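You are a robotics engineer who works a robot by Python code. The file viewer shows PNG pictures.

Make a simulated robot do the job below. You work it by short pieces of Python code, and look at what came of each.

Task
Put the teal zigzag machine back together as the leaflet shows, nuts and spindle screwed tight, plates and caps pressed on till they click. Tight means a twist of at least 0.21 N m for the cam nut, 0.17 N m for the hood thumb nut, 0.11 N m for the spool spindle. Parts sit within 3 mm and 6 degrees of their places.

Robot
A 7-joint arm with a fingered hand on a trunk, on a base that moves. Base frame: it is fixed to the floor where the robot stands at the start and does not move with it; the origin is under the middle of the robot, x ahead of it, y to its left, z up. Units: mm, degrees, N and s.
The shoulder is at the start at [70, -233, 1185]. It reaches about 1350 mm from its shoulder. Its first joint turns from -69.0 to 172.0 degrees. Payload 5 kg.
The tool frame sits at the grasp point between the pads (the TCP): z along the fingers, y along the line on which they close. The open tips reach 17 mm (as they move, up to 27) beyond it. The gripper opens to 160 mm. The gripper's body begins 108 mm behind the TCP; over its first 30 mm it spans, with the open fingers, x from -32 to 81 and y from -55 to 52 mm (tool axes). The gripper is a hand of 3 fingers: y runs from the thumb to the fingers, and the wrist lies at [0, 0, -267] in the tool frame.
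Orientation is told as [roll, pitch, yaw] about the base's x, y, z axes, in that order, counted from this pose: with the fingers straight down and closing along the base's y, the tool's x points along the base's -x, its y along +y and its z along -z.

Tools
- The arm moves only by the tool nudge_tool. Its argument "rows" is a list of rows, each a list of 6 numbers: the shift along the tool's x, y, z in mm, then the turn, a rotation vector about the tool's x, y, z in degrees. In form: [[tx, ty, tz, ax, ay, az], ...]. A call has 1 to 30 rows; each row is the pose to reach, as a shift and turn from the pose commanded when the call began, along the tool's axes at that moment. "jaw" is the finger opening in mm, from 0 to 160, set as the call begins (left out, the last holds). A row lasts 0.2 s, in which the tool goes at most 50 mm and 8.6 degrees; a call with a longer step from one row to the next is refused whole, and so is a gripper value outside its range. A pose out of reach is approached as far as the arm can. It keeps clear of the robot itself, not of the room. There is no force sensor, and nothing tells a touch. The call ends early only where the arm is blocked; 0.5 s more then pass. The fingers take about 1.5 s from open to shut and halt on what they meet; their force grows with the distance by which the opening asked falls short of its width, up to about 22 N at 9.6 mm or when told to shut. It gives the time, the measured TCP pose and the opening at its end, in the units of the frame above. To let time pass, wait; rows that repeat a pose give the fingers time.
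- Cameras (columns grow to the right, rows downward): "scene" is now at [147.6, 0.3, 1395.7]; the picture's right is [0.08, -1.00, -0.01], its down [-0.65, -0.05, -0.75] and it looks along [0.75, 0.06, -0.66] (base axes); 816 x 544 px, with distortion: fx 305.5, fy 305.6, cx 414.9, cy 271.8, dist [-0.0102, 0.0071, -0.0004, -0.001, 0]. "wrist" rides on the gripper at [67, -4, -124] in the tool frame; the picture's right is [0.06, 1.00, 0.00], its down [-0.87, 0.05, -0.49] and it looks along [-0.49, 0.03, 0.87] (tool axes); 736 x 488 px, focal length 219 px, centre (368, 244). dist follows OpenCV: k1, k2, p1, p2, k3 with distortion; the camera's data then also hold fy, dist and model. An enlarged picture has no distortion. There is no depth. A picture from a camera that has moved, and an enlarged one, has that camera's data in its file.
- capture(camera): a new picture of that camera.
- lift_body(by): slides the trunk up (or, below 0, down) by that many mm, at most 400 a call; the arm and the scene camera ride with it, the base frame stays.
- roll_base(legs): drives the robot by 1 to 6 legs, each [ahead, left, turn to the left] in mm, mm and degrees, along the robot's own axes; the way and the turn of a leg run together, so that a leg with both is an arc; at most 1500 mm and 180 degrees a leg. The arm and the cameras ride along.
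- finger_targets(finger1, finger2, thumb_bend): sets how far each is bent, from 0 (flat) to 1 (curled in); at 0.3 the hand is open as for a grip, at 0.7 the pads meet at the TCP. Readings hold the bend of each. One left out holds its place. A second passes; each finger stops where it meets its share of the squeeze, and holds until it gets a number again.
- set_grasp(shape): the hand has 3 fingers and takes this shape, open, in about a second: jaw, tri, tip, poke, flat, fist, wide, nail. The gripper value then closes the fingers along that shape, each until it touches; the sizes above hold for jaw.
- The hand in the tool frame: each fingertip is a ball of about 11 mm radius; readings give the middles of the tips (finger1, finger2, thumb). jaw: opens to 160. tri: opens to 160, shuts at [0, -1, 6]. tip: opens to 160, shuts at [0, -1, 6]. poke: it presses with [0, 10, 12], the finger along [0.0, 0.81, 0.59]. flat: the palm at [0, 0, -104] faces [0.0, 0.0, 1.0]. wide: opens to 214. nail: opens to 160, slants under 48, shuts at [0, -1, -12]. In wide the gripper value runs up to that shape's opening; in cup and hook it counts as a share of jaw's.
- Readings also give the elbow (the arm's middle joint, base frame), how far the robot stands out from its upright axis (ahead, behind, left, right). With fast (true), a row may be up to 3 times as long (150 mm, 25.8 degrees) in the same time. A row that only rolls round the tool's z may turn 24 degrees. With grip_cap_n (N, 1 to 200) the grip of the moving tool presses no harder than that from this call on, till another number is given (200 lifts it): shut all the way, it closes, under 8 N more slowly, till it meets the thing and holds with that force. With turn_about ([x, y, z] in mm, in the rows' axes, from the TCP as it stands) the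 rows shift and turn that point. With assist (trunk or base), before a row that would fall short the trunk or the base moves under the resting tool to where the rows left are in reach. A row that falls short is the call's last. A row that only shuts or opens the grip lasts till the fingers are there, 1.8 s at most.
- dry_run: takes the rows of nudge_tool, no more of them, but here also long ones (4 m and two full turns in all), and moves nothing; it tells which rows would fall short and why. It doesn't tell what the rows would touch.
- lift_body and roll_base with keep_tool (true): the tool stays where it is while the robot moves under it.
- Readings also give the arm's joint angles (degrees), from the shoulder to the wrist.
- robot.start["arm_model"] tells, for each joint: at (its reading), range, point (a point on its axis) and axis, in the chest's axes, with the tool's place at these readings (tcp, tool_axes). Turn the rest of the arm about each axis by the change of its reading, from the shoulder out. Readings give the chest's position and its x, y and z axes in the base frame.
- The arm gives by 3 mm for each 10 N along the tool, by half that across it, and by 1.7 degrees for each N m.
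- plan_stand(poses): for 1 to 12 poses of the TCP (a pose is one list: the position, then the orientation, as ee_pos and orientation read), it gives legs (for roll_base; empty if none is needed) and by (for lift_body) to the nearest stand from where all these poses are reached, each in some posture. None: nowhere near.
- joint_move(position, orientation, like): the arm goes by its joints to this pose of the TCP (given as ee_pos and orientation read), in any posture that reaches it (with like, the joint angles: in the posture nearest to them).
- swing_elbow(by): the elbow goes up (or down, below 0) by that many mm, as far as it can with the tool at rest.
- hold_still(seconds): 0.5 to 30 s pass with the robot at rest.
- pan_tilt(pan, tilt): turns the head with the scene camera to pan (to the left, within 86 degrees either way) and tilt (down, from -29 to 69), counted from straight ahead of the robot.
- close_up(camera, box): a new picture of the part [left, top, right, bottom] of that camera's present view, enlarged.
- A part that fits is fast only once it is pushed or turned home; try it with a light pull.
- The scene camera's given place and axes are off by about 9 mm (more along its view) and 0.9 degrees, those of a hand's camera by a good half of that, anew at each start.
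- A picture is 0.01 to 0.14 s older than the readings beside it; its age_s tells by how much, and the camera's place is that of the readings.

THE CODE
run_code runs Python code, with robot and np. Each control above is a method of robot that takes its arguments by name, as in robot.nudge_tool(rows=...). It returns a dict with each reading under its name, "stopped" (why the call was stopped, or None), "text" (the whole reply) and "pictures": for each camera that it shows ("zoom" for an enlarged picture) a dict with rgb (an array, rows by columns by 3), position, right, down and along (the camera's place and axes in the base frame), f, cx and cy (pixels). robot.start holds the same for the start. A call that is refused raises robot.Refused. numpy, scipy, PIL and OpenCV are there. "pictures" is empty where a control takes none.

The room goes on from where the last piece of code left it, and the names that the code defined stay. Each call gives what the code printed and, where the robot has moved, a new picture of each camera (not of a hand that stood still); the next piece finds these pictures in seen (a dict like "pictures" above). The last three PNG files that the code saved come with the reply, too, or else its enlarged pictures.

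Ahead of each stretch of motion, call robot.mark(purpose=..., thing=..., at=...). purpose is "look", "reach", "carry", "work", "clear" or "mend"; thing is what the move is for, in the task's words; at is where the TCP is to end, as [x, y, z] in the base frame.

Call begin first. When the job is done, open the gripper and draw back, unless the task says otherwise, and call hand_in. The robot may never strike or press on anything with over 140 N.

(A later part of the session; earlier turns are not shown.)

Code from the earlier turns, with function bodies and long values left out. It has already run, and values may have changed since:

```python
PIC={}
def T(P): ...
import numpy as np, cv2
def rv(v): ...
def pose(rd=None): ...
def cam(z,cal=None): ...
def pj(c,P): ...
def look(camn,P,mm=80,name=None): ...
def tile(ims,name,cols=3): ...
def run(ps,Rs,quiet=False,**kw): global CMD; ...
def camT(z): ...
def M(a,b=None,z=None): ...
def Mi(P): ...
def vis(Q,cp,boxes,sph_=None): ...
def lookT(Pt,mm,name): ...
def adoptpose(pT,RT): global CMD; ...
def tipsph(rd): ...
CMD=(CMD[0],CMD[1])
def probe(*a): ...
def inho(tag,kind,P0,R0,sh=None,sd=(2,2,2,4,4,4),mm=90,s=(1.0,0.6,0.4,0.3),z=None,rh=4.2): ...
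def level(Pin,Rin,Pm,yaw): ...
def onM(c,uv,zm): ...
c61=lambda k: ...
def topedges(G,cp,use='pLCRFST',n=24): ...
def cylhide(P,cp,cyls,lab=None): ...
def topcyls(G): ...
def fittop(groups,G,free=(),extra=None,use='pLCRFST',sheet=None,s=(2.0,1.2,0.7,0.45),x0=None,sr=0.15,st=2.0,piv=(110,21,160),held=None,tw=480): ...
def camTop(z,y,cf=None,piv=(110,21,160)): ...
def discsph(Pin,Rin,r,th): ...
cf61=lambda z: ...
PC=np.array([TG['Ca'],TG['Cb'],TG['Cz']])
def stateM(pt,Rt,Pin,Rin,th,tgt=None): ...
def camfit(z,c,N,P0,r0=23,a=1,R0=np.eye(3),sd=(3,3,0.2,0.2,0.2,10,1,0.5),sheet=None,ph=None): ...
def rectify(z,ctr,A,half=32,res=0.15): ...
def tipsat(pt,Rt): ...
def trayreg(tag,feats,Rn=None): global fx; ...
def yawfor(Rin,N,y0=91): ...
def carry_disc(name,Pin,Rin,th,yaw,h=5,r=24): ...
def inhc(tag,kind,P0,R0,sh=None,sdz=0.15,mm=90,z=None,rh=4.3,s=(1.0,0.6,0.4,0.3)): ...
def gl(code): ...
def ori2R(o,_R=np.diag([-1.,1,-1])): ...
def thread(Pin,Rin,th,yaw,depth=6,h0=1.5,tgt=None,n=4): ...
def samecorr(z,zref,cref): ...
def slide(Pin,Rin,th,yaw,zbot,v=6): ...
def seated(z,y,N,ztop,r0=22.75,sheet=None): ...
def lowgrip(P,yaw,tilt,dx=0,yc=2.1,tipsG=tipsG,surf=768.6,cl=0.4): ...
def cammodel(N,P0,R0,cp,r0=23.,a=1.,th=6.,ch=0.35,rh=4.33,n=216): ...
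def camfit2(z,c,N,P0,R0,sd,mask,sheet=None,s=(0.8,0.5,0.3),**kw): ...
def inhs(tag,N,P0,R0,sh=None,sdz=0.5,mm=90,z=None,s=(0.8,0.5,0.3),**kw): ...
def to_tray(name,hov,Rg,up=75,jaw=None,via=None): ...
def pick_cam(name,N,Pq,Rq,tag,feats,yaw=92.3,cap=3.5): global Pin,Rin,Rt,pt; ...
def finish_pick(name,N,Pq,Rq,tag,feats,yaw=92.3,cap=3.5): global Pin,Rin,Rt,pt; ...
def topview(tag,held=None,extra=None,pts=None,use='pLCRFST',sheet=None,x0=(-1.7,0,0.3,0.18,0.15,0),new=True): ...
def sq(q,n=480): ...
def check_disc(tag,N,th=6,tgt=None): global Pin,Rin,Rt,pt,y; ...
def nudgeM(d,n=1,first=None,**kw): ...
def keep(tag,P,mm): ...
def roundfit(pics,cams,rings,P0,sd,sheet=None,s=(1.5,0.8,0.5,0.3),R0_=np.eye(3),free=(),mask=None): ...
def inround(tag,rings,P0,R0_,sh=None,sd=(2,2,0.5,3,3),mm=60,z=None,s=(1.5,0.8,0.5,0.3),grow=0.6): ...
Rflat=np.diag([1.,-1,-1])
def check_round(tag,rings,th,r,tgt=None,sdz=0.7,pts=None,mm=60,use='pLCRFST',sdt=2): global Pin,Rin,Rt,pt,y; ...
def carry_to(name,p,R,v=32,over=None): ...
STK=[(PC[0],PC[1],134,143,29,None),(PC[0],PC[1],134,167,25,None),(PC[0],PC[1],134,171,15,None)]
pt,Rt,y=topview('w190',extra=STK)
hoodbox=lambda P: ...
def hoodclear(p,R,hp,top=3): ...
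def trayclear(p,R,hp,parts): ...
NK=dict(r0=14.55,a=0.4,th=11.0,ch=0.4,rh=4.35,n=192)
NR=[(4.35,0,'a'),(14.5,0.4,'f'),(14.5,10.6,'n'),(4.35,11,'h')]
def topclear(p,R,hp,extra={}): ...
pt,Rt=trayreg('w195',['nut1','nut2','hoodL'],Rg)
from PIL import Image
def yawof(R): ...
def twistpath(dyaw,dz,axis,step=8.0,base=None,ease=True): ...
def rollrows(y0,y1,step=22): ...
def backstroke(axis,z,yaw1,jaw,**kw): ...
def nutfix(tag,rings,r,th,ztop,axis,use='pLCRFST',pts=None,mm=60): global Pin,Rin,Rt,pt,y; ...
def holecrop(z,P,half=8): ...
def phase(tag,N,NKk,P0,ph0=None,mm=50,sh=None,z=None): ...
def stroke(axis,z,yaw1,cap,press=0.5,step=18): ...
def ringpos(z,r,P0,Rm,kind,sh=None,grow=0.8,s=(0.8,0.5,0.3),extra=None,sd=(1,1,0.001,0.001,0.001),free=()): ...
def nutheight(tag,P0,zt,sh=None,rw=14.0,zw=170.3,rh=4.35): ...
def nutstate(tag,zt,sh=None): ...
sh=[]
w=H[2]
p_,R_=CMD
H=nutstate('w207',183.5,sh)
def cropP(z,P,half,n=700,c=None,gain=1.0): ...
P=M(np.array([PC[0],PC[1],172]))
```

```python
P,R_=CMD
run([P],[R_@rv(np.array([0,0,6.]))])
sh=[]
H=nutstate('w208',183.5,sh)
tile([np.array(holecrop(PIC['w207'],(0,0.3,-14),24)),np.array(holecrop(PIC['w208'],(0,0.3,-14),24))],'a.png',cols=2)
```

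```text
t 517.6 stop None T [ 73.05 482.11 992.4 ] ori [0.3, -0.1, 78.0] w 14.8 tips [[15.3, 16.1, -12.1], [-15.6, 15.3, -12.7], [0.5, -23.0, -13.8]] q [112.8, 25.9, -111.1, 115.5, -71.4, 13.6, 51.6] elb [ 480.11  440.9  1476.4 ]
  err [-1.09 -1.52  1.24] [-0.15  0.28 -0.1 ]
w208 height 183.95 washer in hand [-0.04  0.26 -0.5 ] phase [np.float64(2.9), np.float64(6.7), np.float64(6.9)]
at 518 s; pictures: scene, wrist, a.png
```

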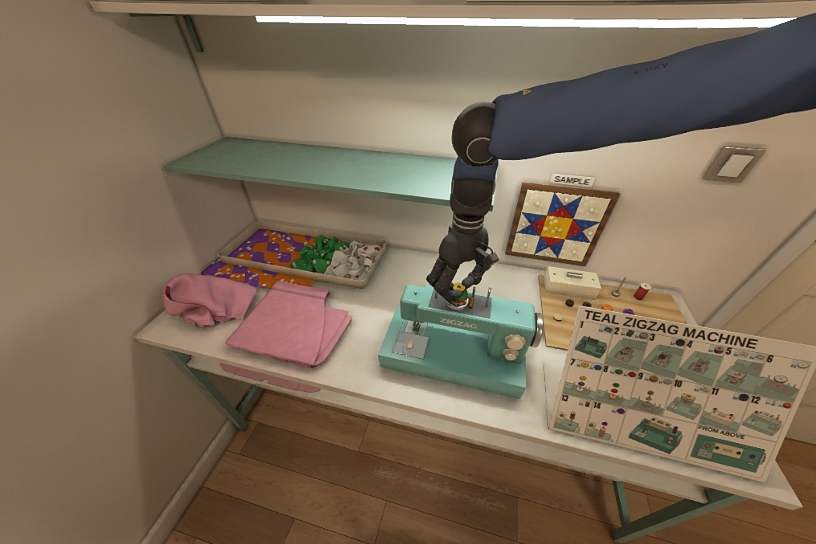

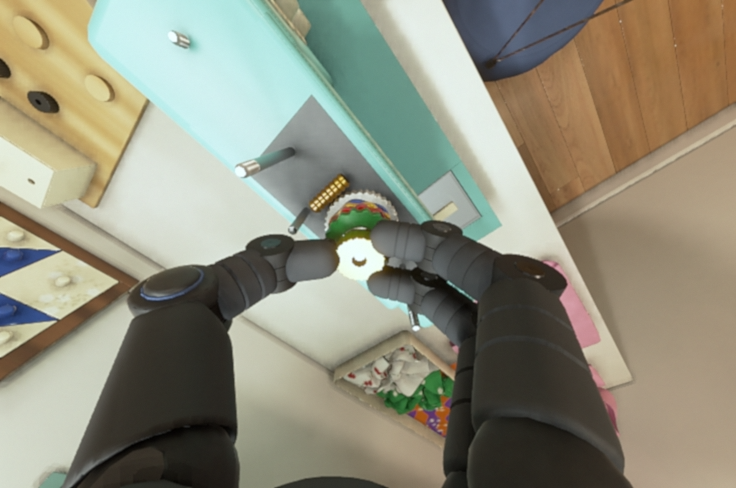

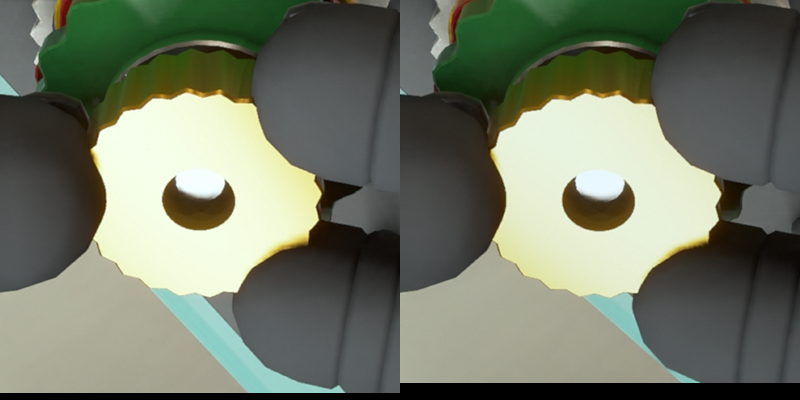

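```python
def cycle(i,zt,yaw0=151,yaw1=45,sh=None):
    backstroke(PC,zt-13.4,yaw0,34,quiet=True)
    H=nutstate(f'w{i}a',zt,sh); w=H[2]; p_,R_=CMD
    adoptpose(p_-0.6*R_@np.array([w[0],w[1],0]),R_)
    stroke(PC,zt-13.6,yaw1,200)
    H2=nutstate(f'w{i}b',zt-0.3,sh)
    return H[0],H2[0]
sh=[]
h=cycle(209,183.6,sh=sh)
h=cycle(210,min(h[1]-0.3,183.3),sh=sh)
tile([sq(q) for q in sh],'a.png',cols=4)
```

```text
w209a height 183.48 washer in hand [ 0.1   1.39 -0.1 ] phase [np.float64(14.4), np.float64(7.4), np.float64(7.5)]
t 523.9 stop None T [ 74.45 483.24 992.6 ] ori [0.0, -0.3, 76.2] w 16.3 tips [[15.5, 16.6, -11.6], [-15.1, 15.4, -11.9], [-0.2, -24.4, -12.8]] q [112.6, 26.0, -110.9, 115.7, -71.7, 13.2, 53.5] elb [ 482.06  446.16 1473.9 ]
  err [ 0.32 -0.38  1.74] [ 0.21  0.21 -0.4 ]
w209b height 183.66 washer in hand [-0.18  0.2  -0.8 ] phase [np.float64(2.9), np.float64(3.1), np.float64(8.4)]
w210a height 183.13 washer in hand [ 0.24  0.02 -0.4 ] phase [np.float64(2.1), np.float64(5.4), np.float64(5.7)]
t 530.2 stop None T [ 72.78 484.15 991.1 ] ori [-0.1, -0.1, 76.1] w 15.9 tips [[15.0, 16.2, -12.8], [-15.1, 15.4, -12.0], [0.2, -23.0, -14.0]] q [112.3, 25.9, -110.7, 115.5, -72.1, 13.2, 53.5] elb [ 484.29  443.5  1476.7 ]
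  err [-1.36  0.53  0.54] [ 0.14 -0.   -0.5 ]
w210b height 183.24 washer in hand [-0.32  0.61 -1.1 ] phase [np.float64(0.2), np.float64(7.0), np.float64(7.6)]
at 530 s; pictures: scene, wrist, a.png
```

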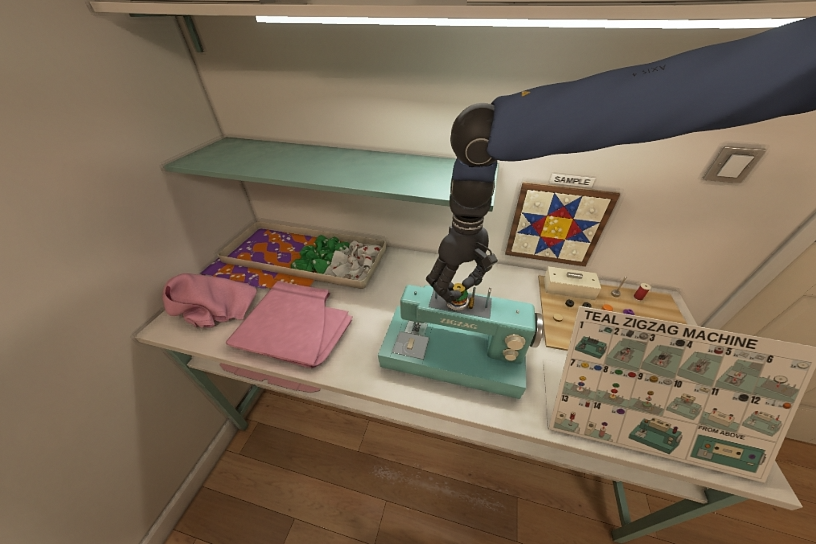

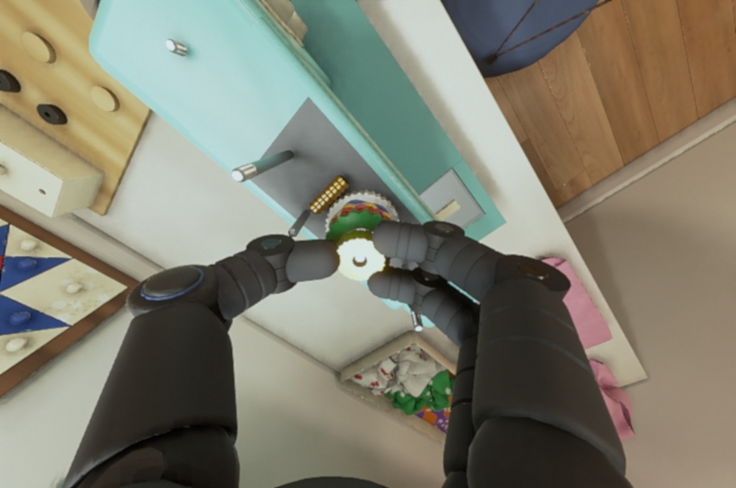

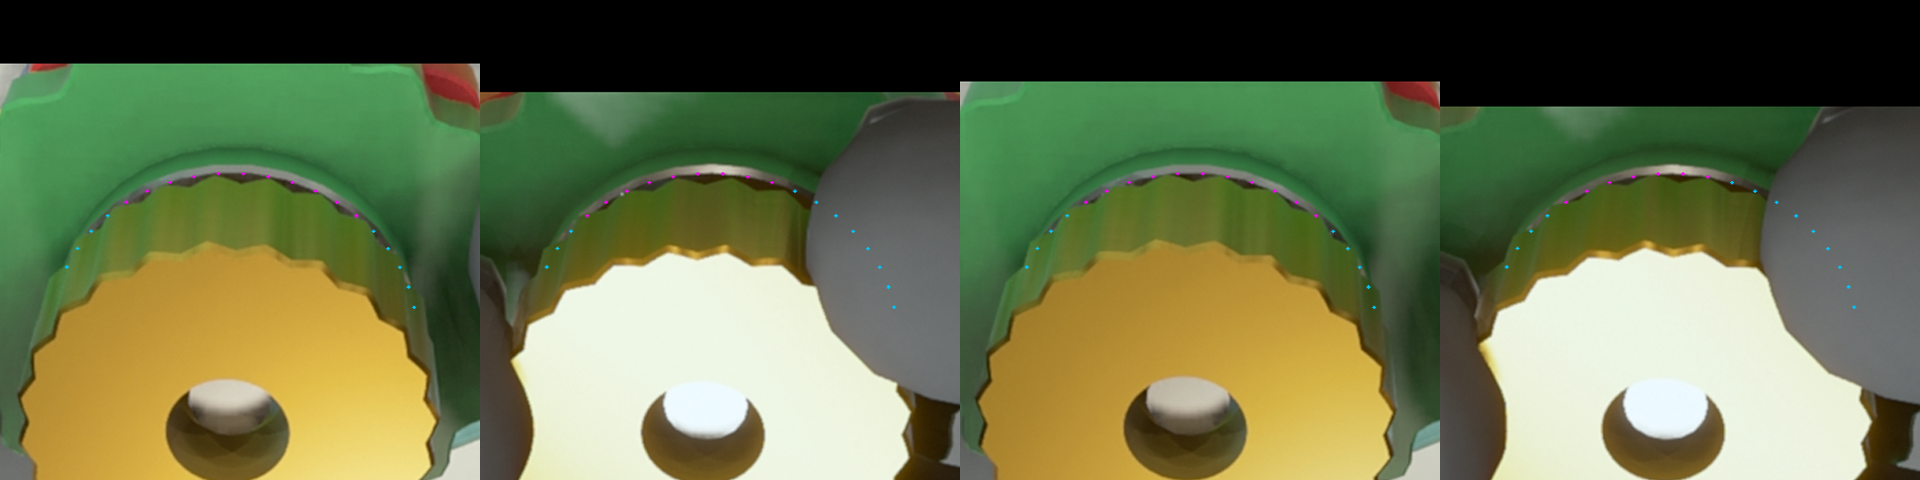

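```python
sh=[]
h=cycle(211,182.9,sh=sh)
h=cycle(212,182.6,sh=sh)
h=cycle(213,182.3,sh=sh)
tile([sq(q) for q in sh],'a.png',cols=3)
```

```text
w211a height 182.82 washer in hand [-0.02 -0.57 -0.8 ] phase [np.float64(10.4), np.float64(9.1), np.float64(9.6)]
t 536.4 stop None T [ 73.63 483.63 991.  ] ori [0.0, -0.4, 76.4] w 14.3 tips [[14.0, 15.5, -12.2], [-14.7, 15.3, -12.0], [-0.1, -23.2, -14.4]] q [113.9, 25.5, -112.6, 115.8, -70.1, 13.7, 53.7] elb [ 481.12  438.52 1486.1 ]
  err [-0.5   0.    0.84] [ 0.28  0.28 -0.2 ]
w211b height 182.72 washer in hand [ 0.04  0.07 -1.5 ] phase [np.float64(2.5), np.float64(5.2), np.float64(5.6)]
w212a height 182.39 washer in hand [ 0.34 -0.2  -1.1 ] phase [np.float64(0.8), np.float64(6.7), np.float64(7.0)]
t 543.5 stop None T [ 73.72 482.63 990.7 ] ori [0.1, -0.4, 76.6] w 16.1 tips [[15.2, 16.4, -11.7], [-15.2, 15.8, -11.7], [0.3, -24.4, -13.8]] q [113.4, 25.7, -112.3, 115.7, -70.3, 13.4, 53.1] elb [ 483.04  442.98 1480.1 ]
  err [-0.41 -0.99  0.84] [0.21 0.35 0.  ]
w212b height 182.4 washer in hand [-0.08  0.28 -1.8 ] phase [np.float64(12.6), np.float64(6.9), np.float64(12.1)]
w213a height 182.4 washer in hand [-0.58  0.28 -1.4 ] phase [np.float64(14.1), np.float64(2.8), np.float64(13.8)]
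t 549.8 stop None T [ 74.45 483.24 989.2 ] ori [0.0, -0.1, 76.4] w 15.8 tips [[14.8, 15.8, -12.5], [-14.5, 15.4, -11.9], [0.5, -23.8, -13.8]] q [113.5, 25.5, -112.5, 115.7, -70.2, 13.6, 53.5] elb [ 476.99  439.07 1483.  ]
  err [ 0.32 -0.38 -0.36] [ 0.07  0.07 -0.2 ]
w213b height 182.34 washer in hand [-0.85 -0.43 -2.1 ] phase [np.float64(3.0), np.float64(3.5), np.float64(9.4)]
at 550 s; pictures: scene, wrist, a.png
```

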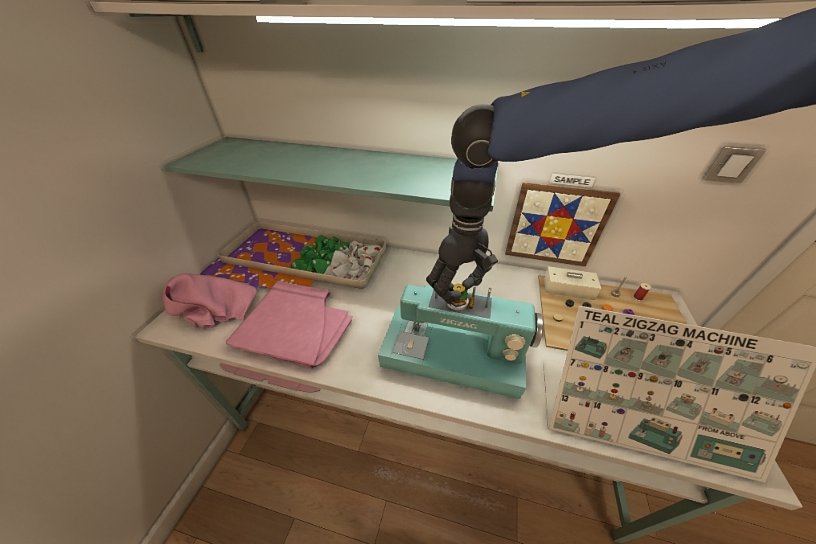

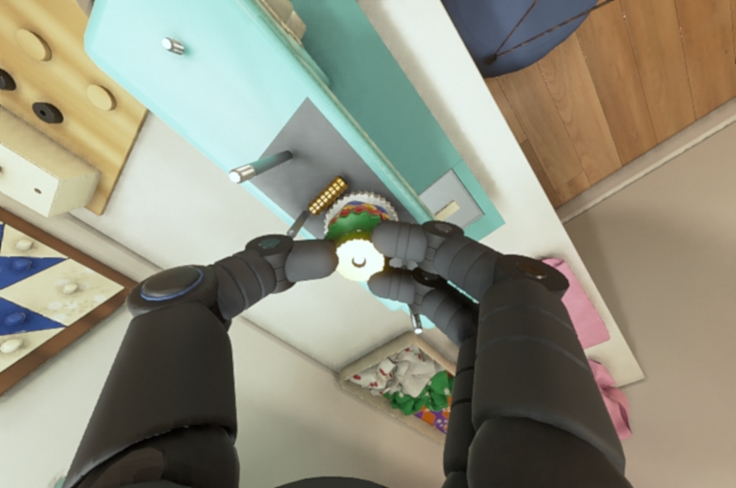

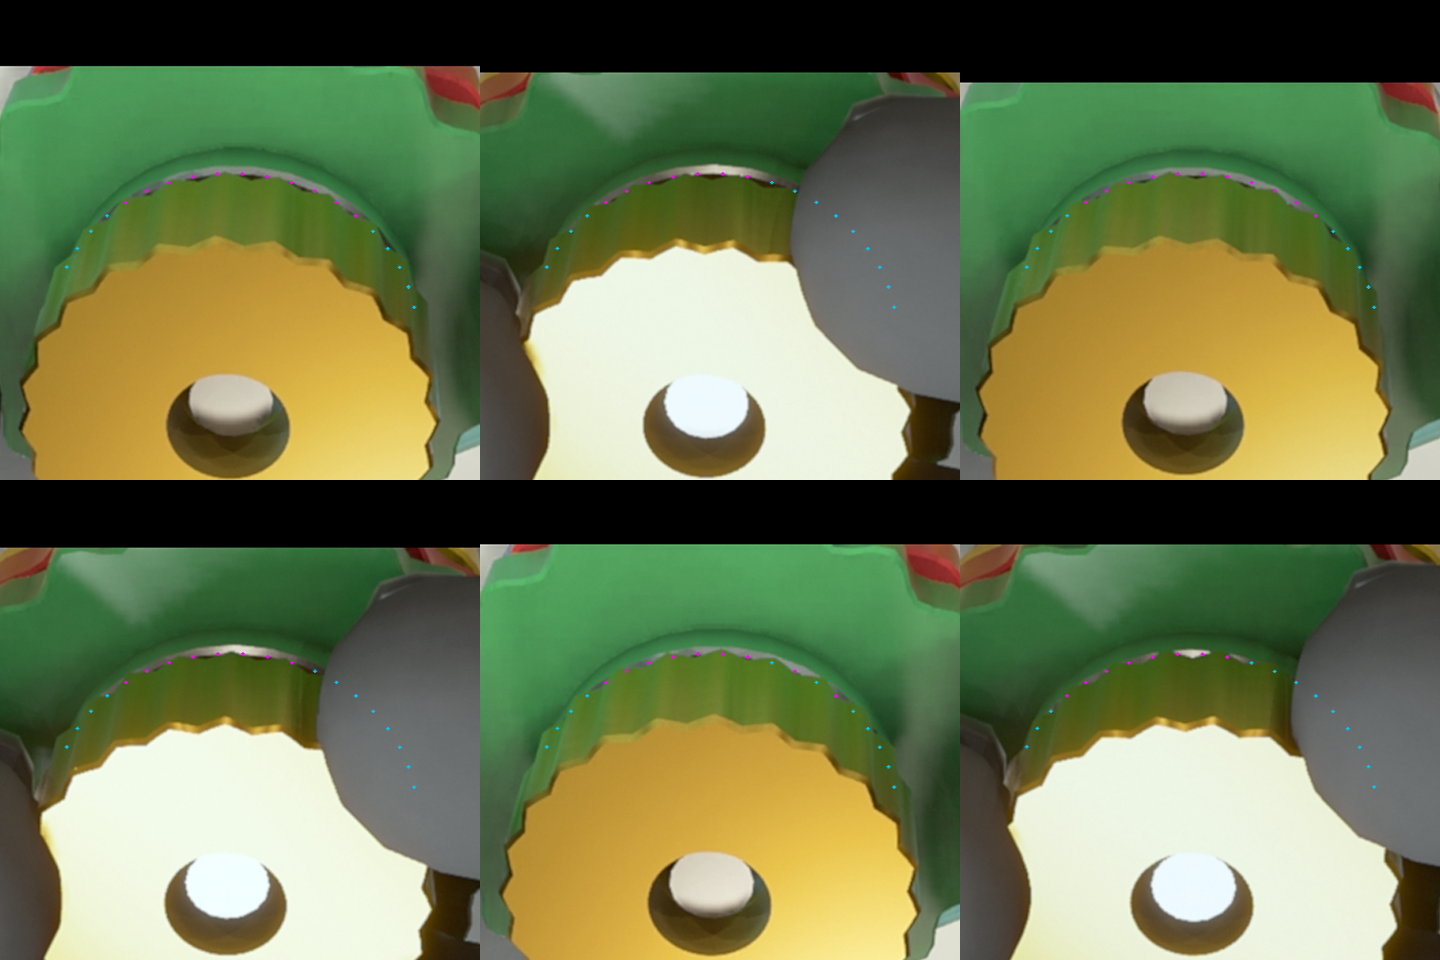

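```python
def nutheight2(tag,P0,zt,sh=None,rp=3.1,zp=180.11,rh=4.35,kind='a'):
    z=PIC[tag]; c=camT(z); C=np.array(c['position'])
    h,_=ringpos(z,rh,P0,Rflat,'a',None,s=(1.5,0.8,0.5,0.3),sd=(2,2,0.001,0.001,0.001))
    d=(h-C)/np.linalg.norm(h-C); W0=h+np.array([0,0,zt-zp])
    def seen_(P):
        q=P+(C-P)*((P[:,2]-h[2])/(P[:,2]-C[2]))[:,None]; return np.hypot(q[:,0]-h[0],q[:,1]-h[1])<rh-0.25
    w,q=ringpos(z,rp,W0,Rflat,kind,sh,extra=seen_,s=(0.4,0.3,0.2),free=[([0],0,0.15)])
    k=(w[0]-h[0])/d[0]; H=h+k*d
    return zp+(w[2]-H[2]),h,w,q
sh=[]
for tag,zt in (('w209b',183.2),('w210b',182.8),('w211b',182.4),('w212b',182.1),('w213b',181.7)):
    s_=[]; print(tag,nutheight2(tag,(0,0,-14),zt,s_)); sh.append(s_[-1])
tile([sq(q) for q in sh],'a.png',cols=3)
```

```text
w209b (np.float64(184.03916711965377), array([ -0.29,  -0.03, -14.  ]), array([  0.28,  -0.02, -10.91]), [(np.float64(3.03), 0, 'a')])
w210b (np.float64(183.55239348011995), array([ -0.34,   0.35, -14.  ]), array([  0.17,   0.37, -11.31]), [(np.float64(3.0), 0, 'a')])
w211b (np.float64(183.16790750905923), array([  0.1 ,  -0.11, -14.  ]), array([  0.61,  -0.09, -11.71]), [(np.float64(2.98), 0, 'a')])
w212b (np.float64(182.83919190101682), array([ -0.  ,   0.16, -14.  ]), array([  0.49,   0.17, -12.01]), [(np.float64(2.99), 0, 'a')])
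w213b (np.float64(182.52156902654514), array([ -0.94,  -0.06, -14.  ]), array([ -0.38,  -0.05, -12.41]), [(np.float64(3.02), 0, 'a')])
at 550 s; pictures: a.png
```

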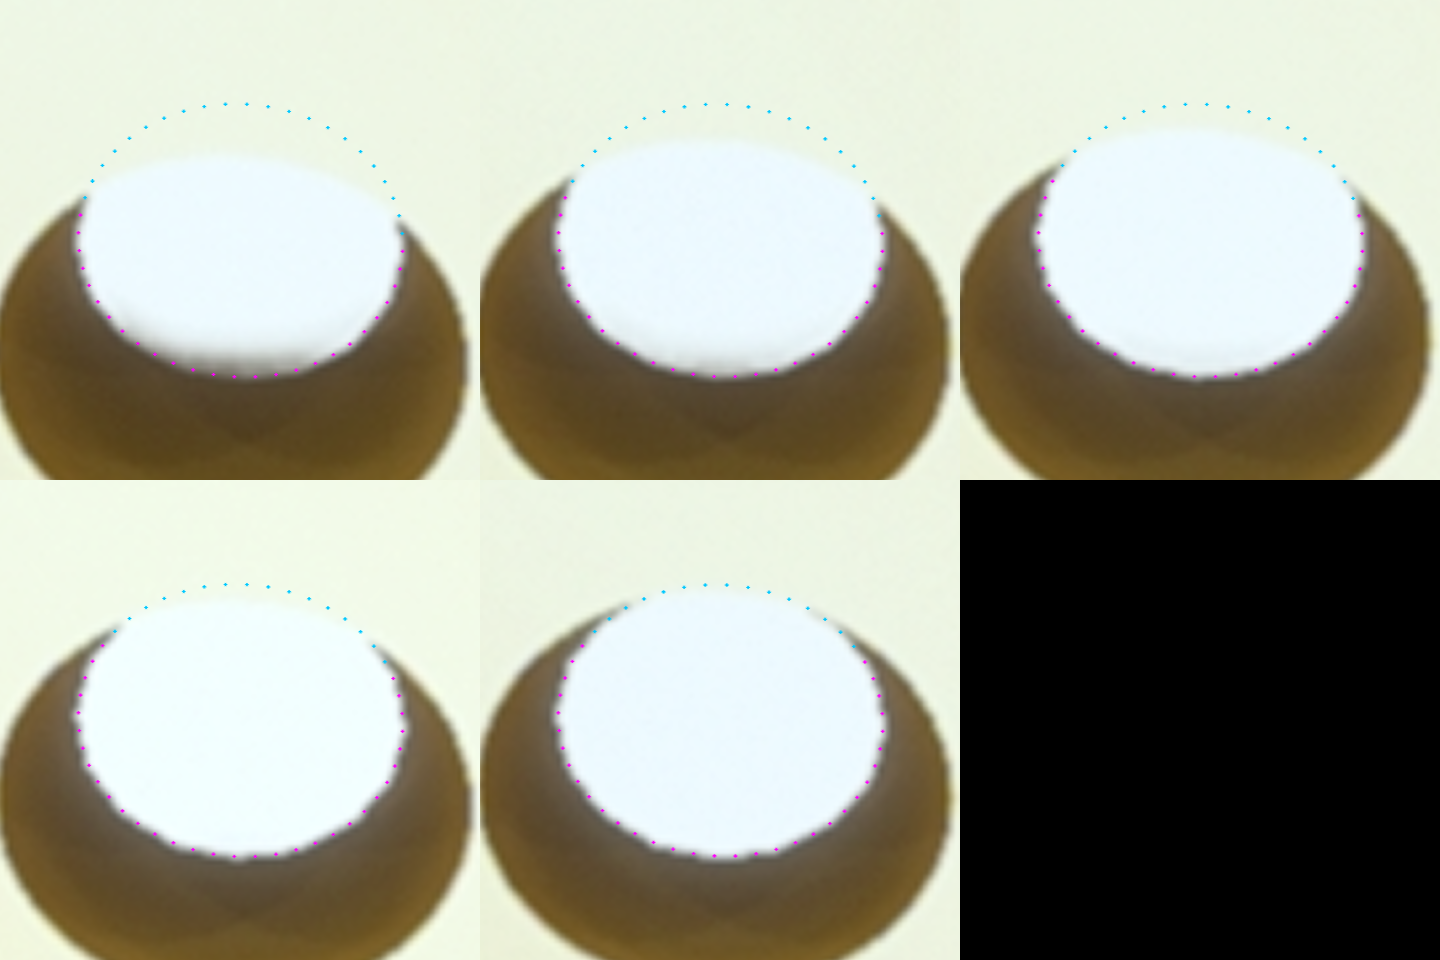

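```python
def cycle2(i,zt,yaw0=151,yaw1=45,sh=None,zs=168.7):
    backstroke(PC,zs+0.2,yaw0,34,quiet=True)
    z=lookT([0,0,-13.5],55,f'w{i}a'); h,_=ringpos(z,4.35,(0,0,-13.3),Rflat,'a',None,s=(2,1.2,0.8,0.5),sd=(2,2,0.001,0.001,0.001))
    ph0=phase(f'w{i}a',24,NK,h,z=z)
    p_,R_=CMD; adoptpose(p_-0.6*R_@np.array([h[0],h[1],0]),R_)
    stroke(PC,zs,yaw1,200)
    z=lookT([0,0,-13.5],55,f'w{i}b'); s_=[]; H=nutheight2(f'w{i}b',(0,0,-13.5),zt,s_)
    print(i,'height',round(H[0],2),'hole before',h,'after',H[1],'phase',ph0,phase(f'w{i}b',24,NK,H[1],z=z))
    if sh is not None: sh.append(np.array(holecrop(z,H[1],28)))
    return H[0]
sh=[]; hl=182.52
for i in (214,215,216):
    h=cycle2(i,hl-0.7,sh=sh)
    d=hl-h; hl=h
    if d<0.2: break
tile(sh,'a.png',cols=3)
```

```text
t 555.9 stop None T [ 74.5  483.33 989.1 ] ori [0.0, 0.0, 76.5] w 13.8 tips [[15.0, 15.9, -12.0], [-14.8, 14.6, -11.9], [-0.2, -23.4, -13.7]] q [113.4, 25.5, -112.5, 115.6, -70.3, 13.7, 53.3] elb [ 479.44  441.9  1480.8 ]
  err [ 0.37 -0.3  -0.46] [ 0.   0.  -0.1]
214 height 182.18 hole before [ -0.63   0.23 -13.3 ] after [ -0.99   0.   -13.5 ] phase [np.float64(3.8), np.float64(5.1), np.float64(6.8)] [np.float64(2.1), np.float64(2.4), np.float64(10.1)]
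t 562.2 stop None T [ 74.17 482.59 989.9 ] ori [0.1, -0.1, 76.5] w 15.5 tips [[14.7, 15.0, -13.4], [-14.7, 15.6, -12.3], [0.4, -24.2, -14.4]] q [113.3, 25.5, -112.2, 115.7, -70.5, 13.6, 53.5] elb [ 477.99  442.79 1479.4 ]
  err [ 0.03 -1.03  0.34] [ 0.    0.14 -0.1 ]
215 height 181.85 hole before [ -0.75   0.25 -13.3 ] after [ -1.54  -0.5  -13.5 ] phase [np.float64(3.5), np.float64(4.0), np.float64(8.2)] [np.float64(1.3), np.float64(8.8), np.float64(9.2)]
t 568.1 stop None T [ 72.89 483.38 988.6 ] ori [0.0, -0.1, 76.2] w 15.5 tips [[14.9, 17.7, -11.8], [-15.5, 16.1, -12.0], [-0.3, -24.1, -13.6]] q [113.3, 25.6, -112.4, 115.6, -70.3, 13.5, 53.6] elb [ 480.13  442.65 1480.4 ]
  err [-1.24 -0.25 -0.96] [ 0.07  0.07 -0.4 ]
216 height 181.45 hole before [  0.86  -0.06 -13.3 ] after [  0.2   -0.05 -13.5 ] phase [np.float64(10.7), np.float64(9.8), np.float64(10.5)] [np.float64(14.8), np.float64(9.5), np.float64(9.7)]
at 568 s; pictures: scene, wrist, a.png
```

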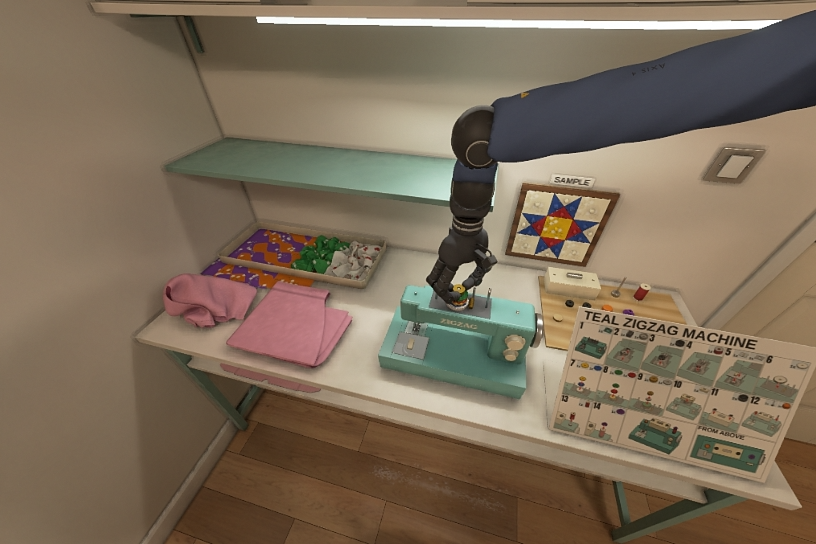

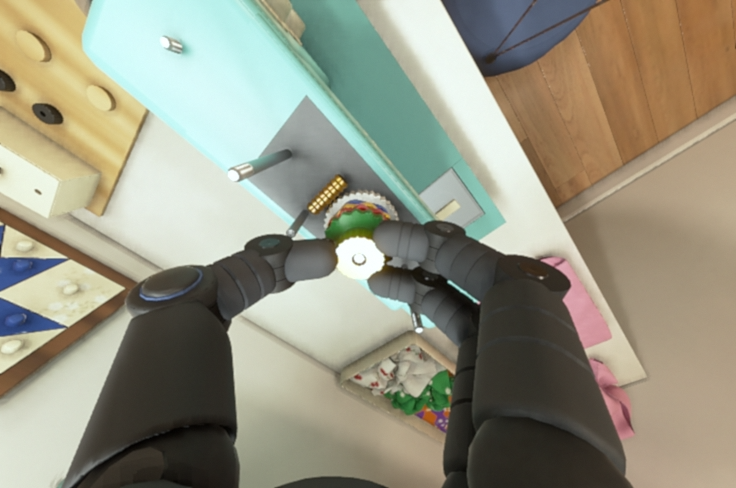

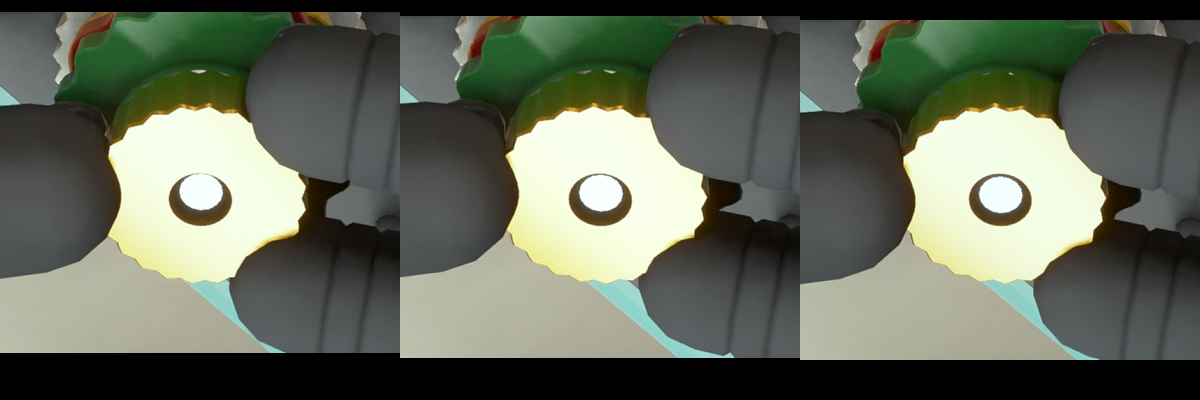

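```python
top,bot,n=nutfix('w217',NR[:3],15,11,181.4,PC)
print(Mi(pt),[Mi(q) for q in tipsat(pt,Rt)])
ims=[]
for tag in ('w205g','w209b','w210b','w211b','w212b','w213b','w214b','w215b','w216b'):
    z=PIC[tag]; c=camT(z); h,_=ringpos(z,4.35,(0,0,-13.5),Rflat,'a',None,s=(2,1.2,0.8,0.5),sd=(2,2,0.001,0.001,0.001))
    ims.append(np.array(holecrop(z,h+[6,0,8],30)))
tile(ims,'b.png',cols=3)
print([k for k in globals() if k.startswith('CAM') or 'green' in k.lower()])
```

```text
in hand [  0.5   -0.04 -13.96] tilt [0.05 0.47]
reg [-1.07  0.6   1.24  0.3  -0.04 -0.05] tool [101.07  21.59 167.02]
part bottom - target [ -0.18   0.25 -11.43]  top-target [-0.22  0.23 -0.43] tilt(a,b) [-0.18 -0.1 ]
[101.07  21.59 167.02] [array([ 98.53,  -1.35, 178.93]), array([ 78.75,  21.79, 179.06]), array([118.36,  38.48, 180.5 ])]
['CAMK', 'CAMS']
at 568 s; pictures: a.png, b.png
```

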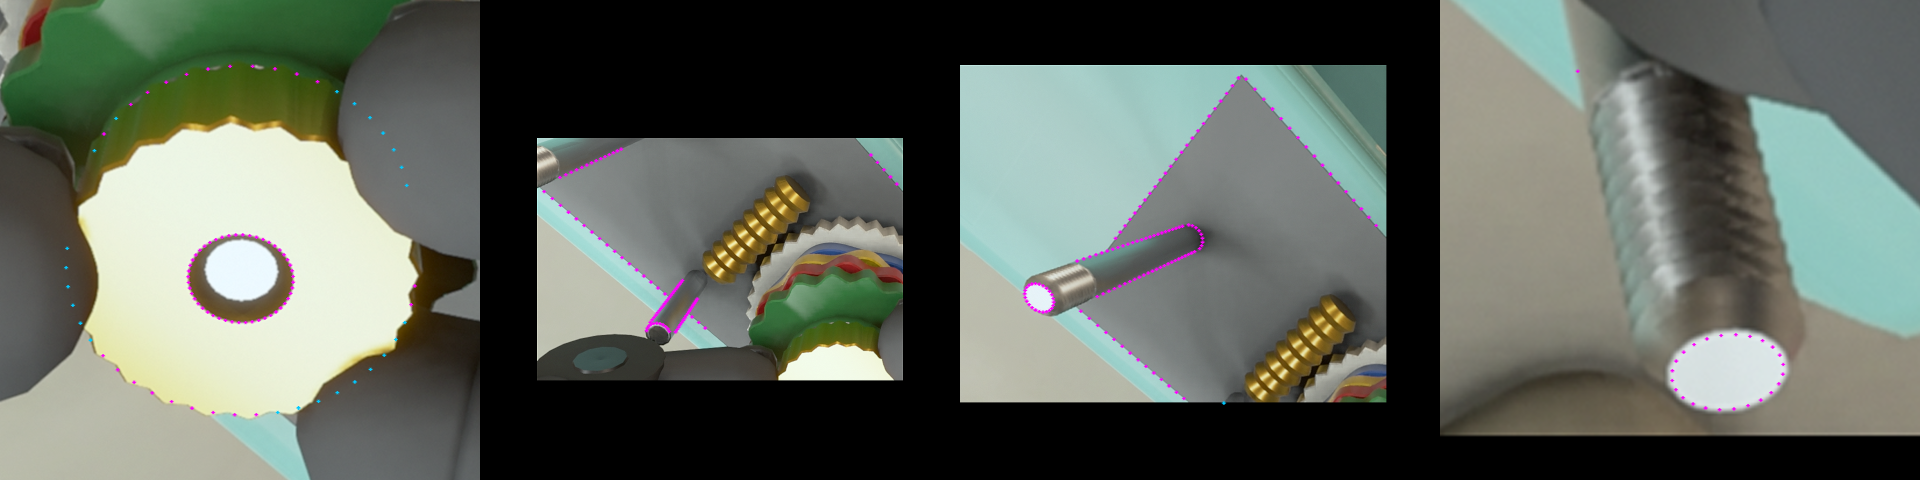

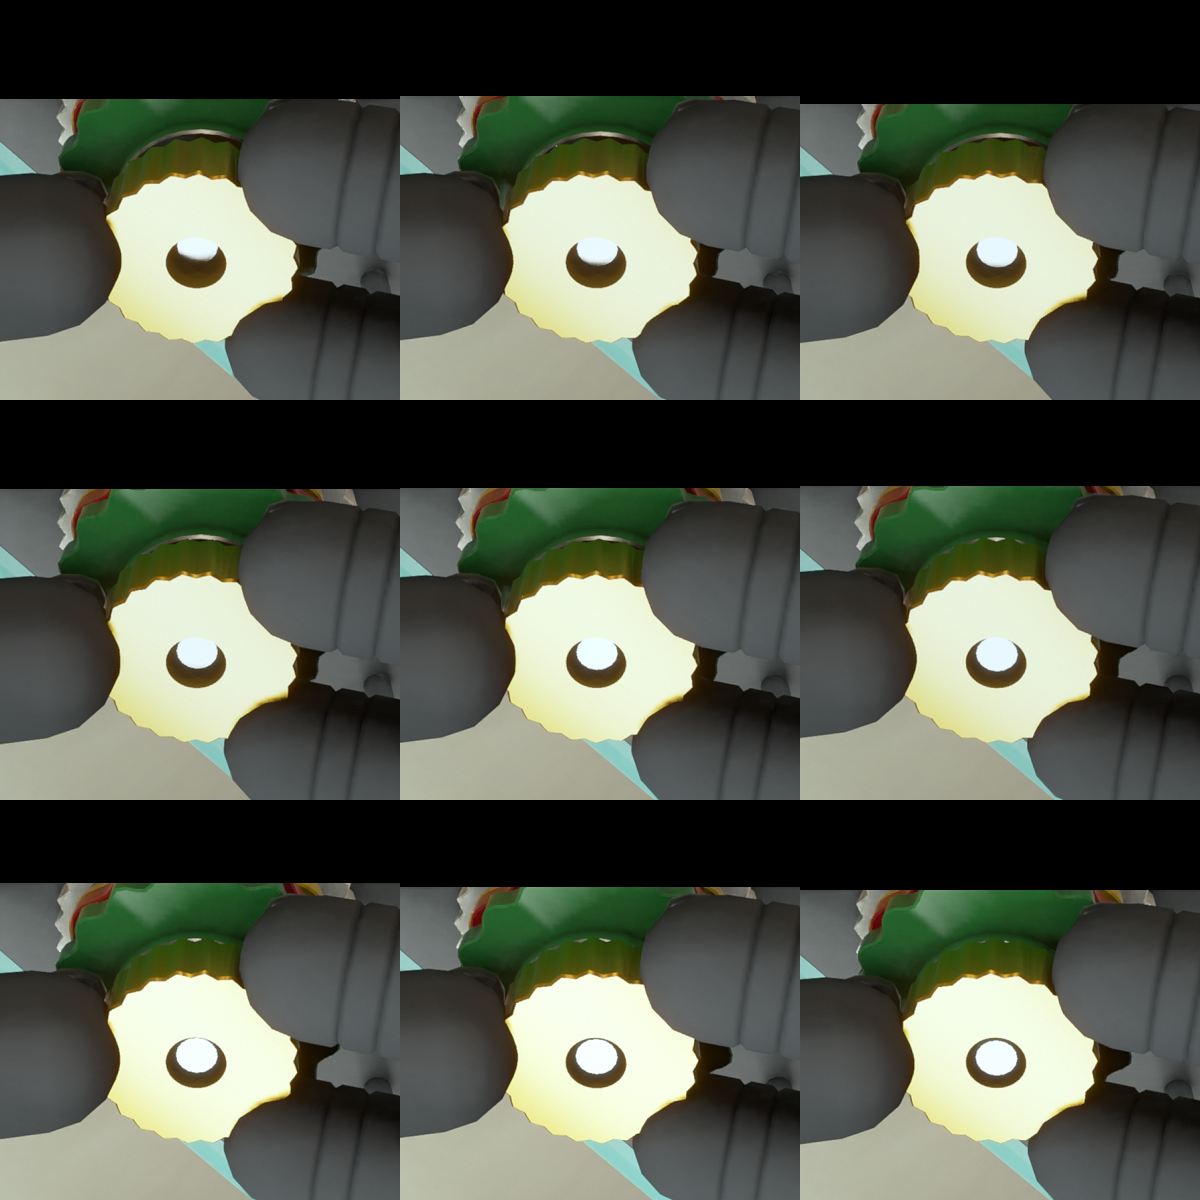

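```python
import types
z=look('wrist',M(np.array([PC[0],PC[1],160])),90,'w217s')
c=camTop(z,y)
def topdown(z,c,zz,half=34,n=680):
    g=(np.arange(n)-n/2+0.5)*2*half/n; A,B=np.meshgrid(PC[0]+g,PC[1]-g)
    uv=pj(c,M(np.c_[A.ravel(),B.ravel(),np.full(A.size,zz)])).reshape(n,n,2).astype(np.float32)
    import cv2
    return cv2.remap(z['rgb'],uv[...,0],uv[...,1],cv2.INTER_CUBIC)
ims=[topdown(z,c,166.4)]
for tag in ('w205','w204','w190'):
    pt_,Rt_,y_=topview(tag,extra=STK,new=False,held=discsph(np.array([0,0,-14.]),Rflat,15,11))
    nm=tag+('_0' if tag=='w205' else '_2'); ims.append(topdown(PIC[nm],camTop(PIC[nm],y_),166.4))
tile(ims,'a.png',cols=2)
```

```text
reg [-0.49 -0.63  0.48  0.22  0.01 -0.  ] tool [101.77  21.23 169.84]
reg [-0.79 -1.14  0.38 -0.07  0.17  0.04] tool [101.64  20.39 170.73]
reg [-1.78 -0.99  0.76  0.18  0.23 -0.05] tool [101.23  21.68 165.24]
at 568 s; pictures: a.png
```

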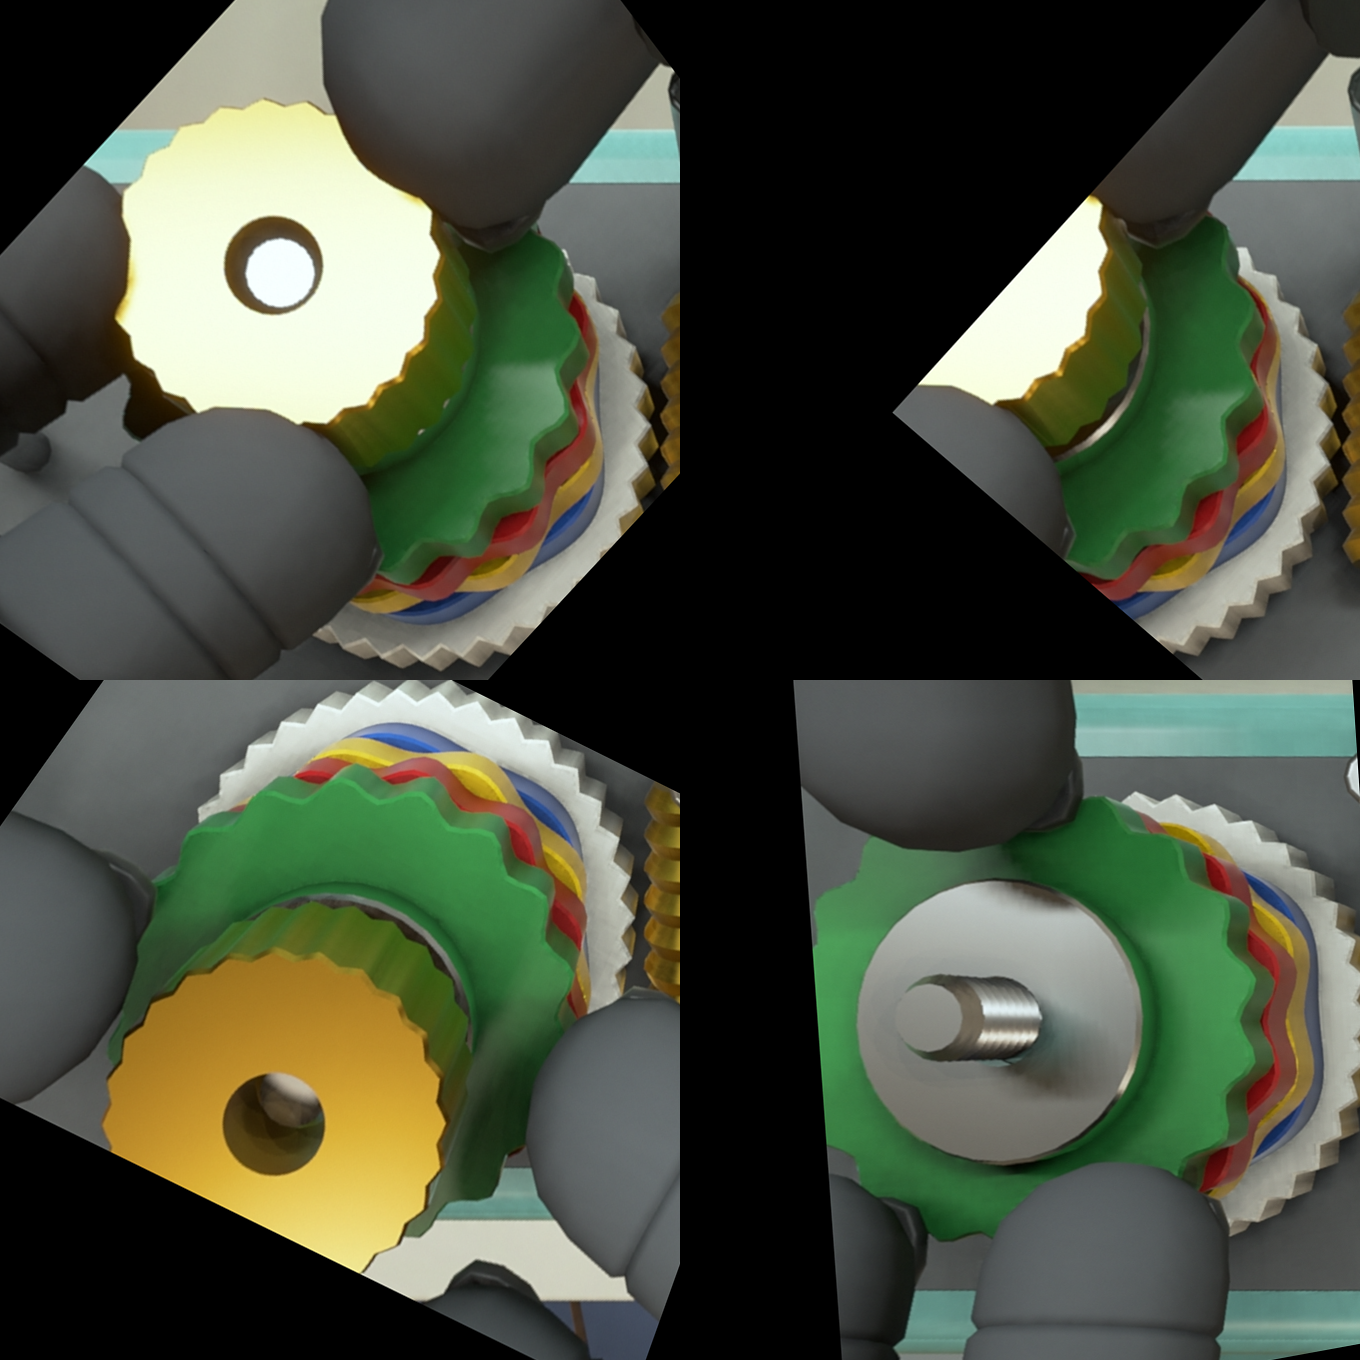

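```python
def lobephase(z,c,N,zz,r0=22.9,a=0.97,col=None,half=34,n=680):
    """polar outline of the green area in the top-down view -> phase of N lobes, centre"""
    import cv2
    im=topdown(z,c,zz,half,n).astype(float); g=im[...,1]-0.5*(im[...,0]+im[...,2]); 
    C=Mi(c['position'])[:2]-PC[:2]; ac=np.degrees(np.arctan2(C[1],C[0])); out=[]
    # near side: the lower outline lies at the cam's underside
    im=topdown(z,c,zz-5.5,half,n).astype(float); g=(im[...,1]-np.maximum(im[...,0],im[...,2]*0.9))/(im.sum(2)+30)
    rs=np.arange(20,26.5,0.05)
    for t in np.arange(ac-48,ac+48,1.0):
        u=n/2-0.5+rs*np.cos(np.radians(t))*n/(2*half); v=n/2-0.5-rs*np.sin(np.radians(t))*n/(2*half)
        pr=cv2.remap(g.astype(np.float32),u[None].astype(np.float32),v[None].astype(np.float32),cv2.INTER_LINEAR)[0]
        if pr[:15].mean()>0.08 and pr[-8:].mean()<0.03:
            i=np.where(pr>0.5*pr[:15].mean())[0].max(); out.append((t,rs[i]))
    t,r=np.array(out).T; t=np.radians(t); A=np.c_[np.ones_like(t),np.cos(t-np.radians(ac)),np.sin(t-np.radians(ac)),np.cos(N*t),np.sin(N*t)]
    x=np.linalg.lstsq(A,r,rcond=None)[0]
    return round(np.degrees(np.arctan2(x[4],x[3]))/N,1),round(np.hypot(x[3],x[4]),2),round(np.std(A@x-r),2),len(t),round(x[2],2)
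print([k for k in PIC if k[:3] in('w16','w17','w18') and k.endswith('_2')])
z=PIC['w217s']
for N in (16,18,20): print('now',N,lobephase(z,camTop(z,y),N,166.4))
for tag,nm in (('w205','w205_0'),('w204','w204_2'),('w190','w190_2')):
    pt_,Rt_,y_=topview(tag,extra=STK,new=False,held=discsph(np.array([0,0,-14.]),Rflat,15,11))
    print(tag,lobephase(PIC[nm],camTop(PIC[nm],y_),18,166.4))
Image.new('RGB',(8,8)).save('a.png')
```

```text
['w160_2', 'w161_2', 'w163_2', 'w167_2', 'w168_2', 'w169_2', 'w171_2', 'w177_2', 'w186_2', 'w187_2', 'w188_2']
now 16 (np.float64(5.8), np.float64(0.6), np.float64(0.68), 83, np.float64(-0.03))
now 18 (np.float64(1.7), np.float64(0.92), np.float64(0.48), 83, np.float64(0.23))
now 20 (np.float64(-2.7), np.float64(0.76), np.float64(0.59), 83, np.float64(-0.1))
reg [-0.49 -0.63  0.48  0.22  0.01 -0.  ] tool [101.77  21.23 169.84]
w205 (np.float64(8.7), np.float64(0.83), np.float64(0.55), 82, np.float64(0.2))
reg [-0.79 -1.14  0.38 -0.07  0.17  0.04] tool [101.64  20.39 170.73]
w204 (np.float64(-9.4), np.float64(0.96), np.float64(0.43), 96, np.float64(0.57))
reg [-1.78 -0.99  0.76  0.18  0.23 -0.05] tool [101.23  21.68 165.24]
w190 (np.float64(-9.8), np.float64(0.38), np.float64(0.59), 96, np.float64(0.52))
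at 568 s; pictures: a.png
```

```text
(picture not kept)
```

```python
def camAxis(z,zt):
    c=dict(cam(z)); h,_=ringpos(z,4.35,(0,0,-13.5),Rflat,'a',None,s=(2,1.2,0.8,0.5),sd=(2,2,0.001,0.001,0.001))
    p_,R_=pose(z['rd']); c['position']=np.array(c['position'])+M(np.array([PC[0],PC[1],zt]))-(p_+R_@h); return c
ims=[]
for tag,zt in (('w212a',183.1),('w213a',182.8),('w214a',182.5),('w215a',182.2),('w216a',181.85),('w212b',182.8),('w213b',182.5),('w214b',182.2),('w215b',181.85),('w216b',181.45)):
    z=PIC[tag]; ims.append(topdown(z,camAxis(z,zt),166.4,30,380))
tile(ims,'a.png',cols=5)
pt_,Rt_,y_=topview('w205',extra=STK,new=False,held=discsph(np.array([0,0,-14.]),Rflat,15,11))
A=topdown(PIC['w205_0'],camTop(PIC['w205_0'],y_),150); B=topdown(PIC['w217_0'],camTop(PIC['w217_0'],y),150)
tile([A,B,(A//2+B//2)],'b.png',cols=3)
```

```text
reg [-0.49 -0.63  0.48  0.22  0.01 -0.  ] tool [101.77  21.23 169.84]
at 568 s; pictures: a.png
```

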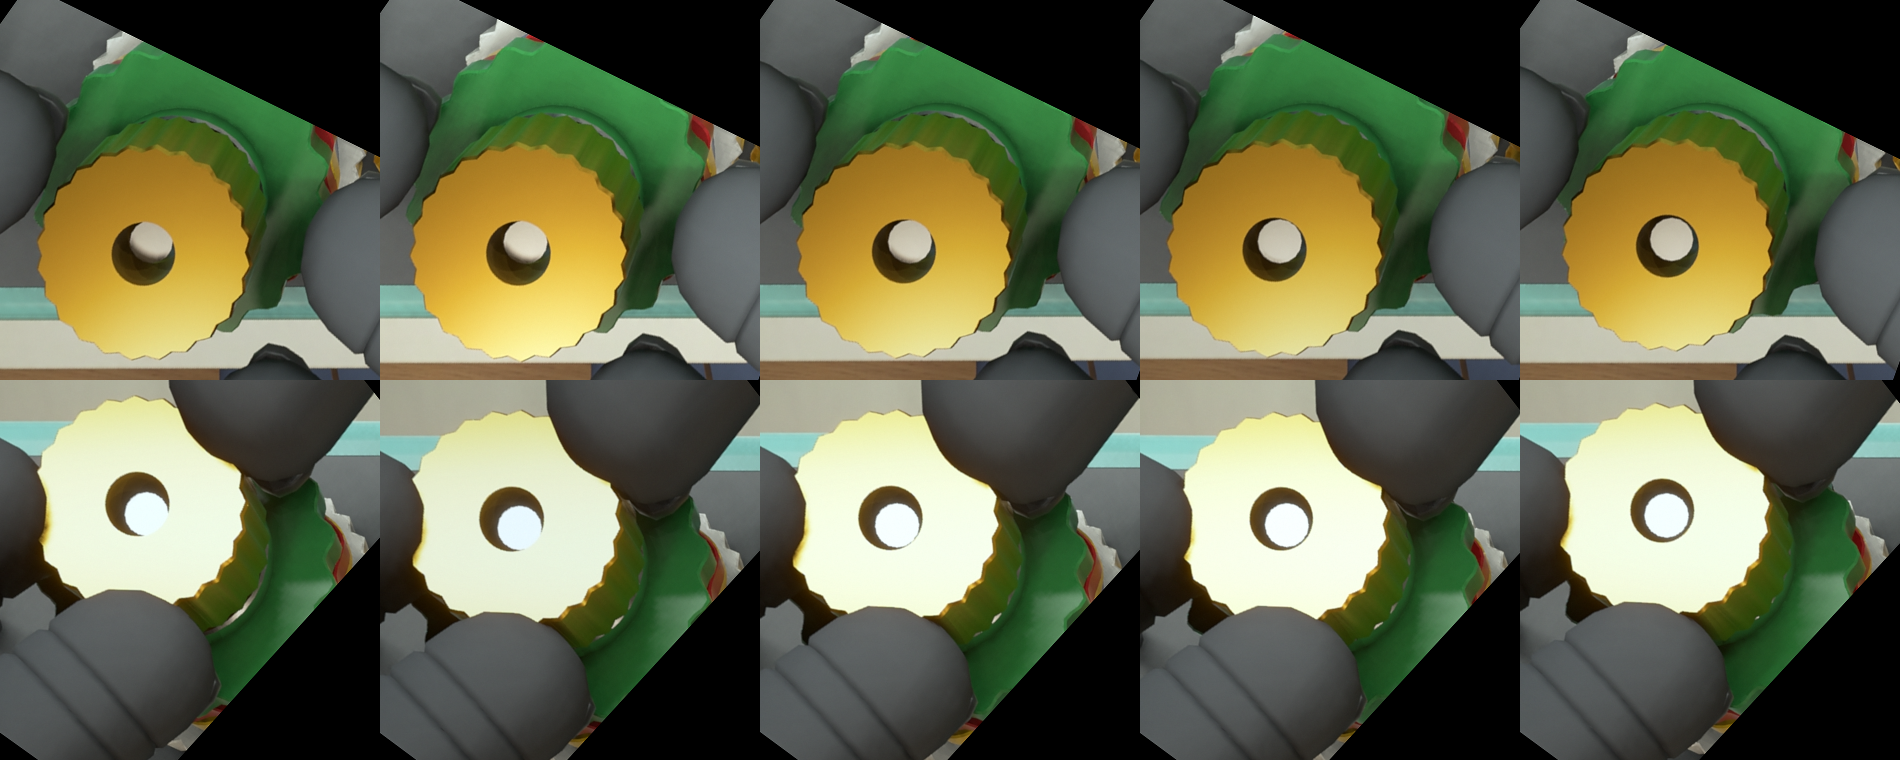

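```python
cA=camTop(PIC['w205_0'],y_); cB=camTop(PIC['w217_0'],y)
A=topdown(PIC['w205_0'],cA,152,36,640); B=topdown(PIC['w217_0'],cB,152,36,640)
tile([A,B],'c.png',cols=2)
```

```text
at 568 s; pictures: c.png
```

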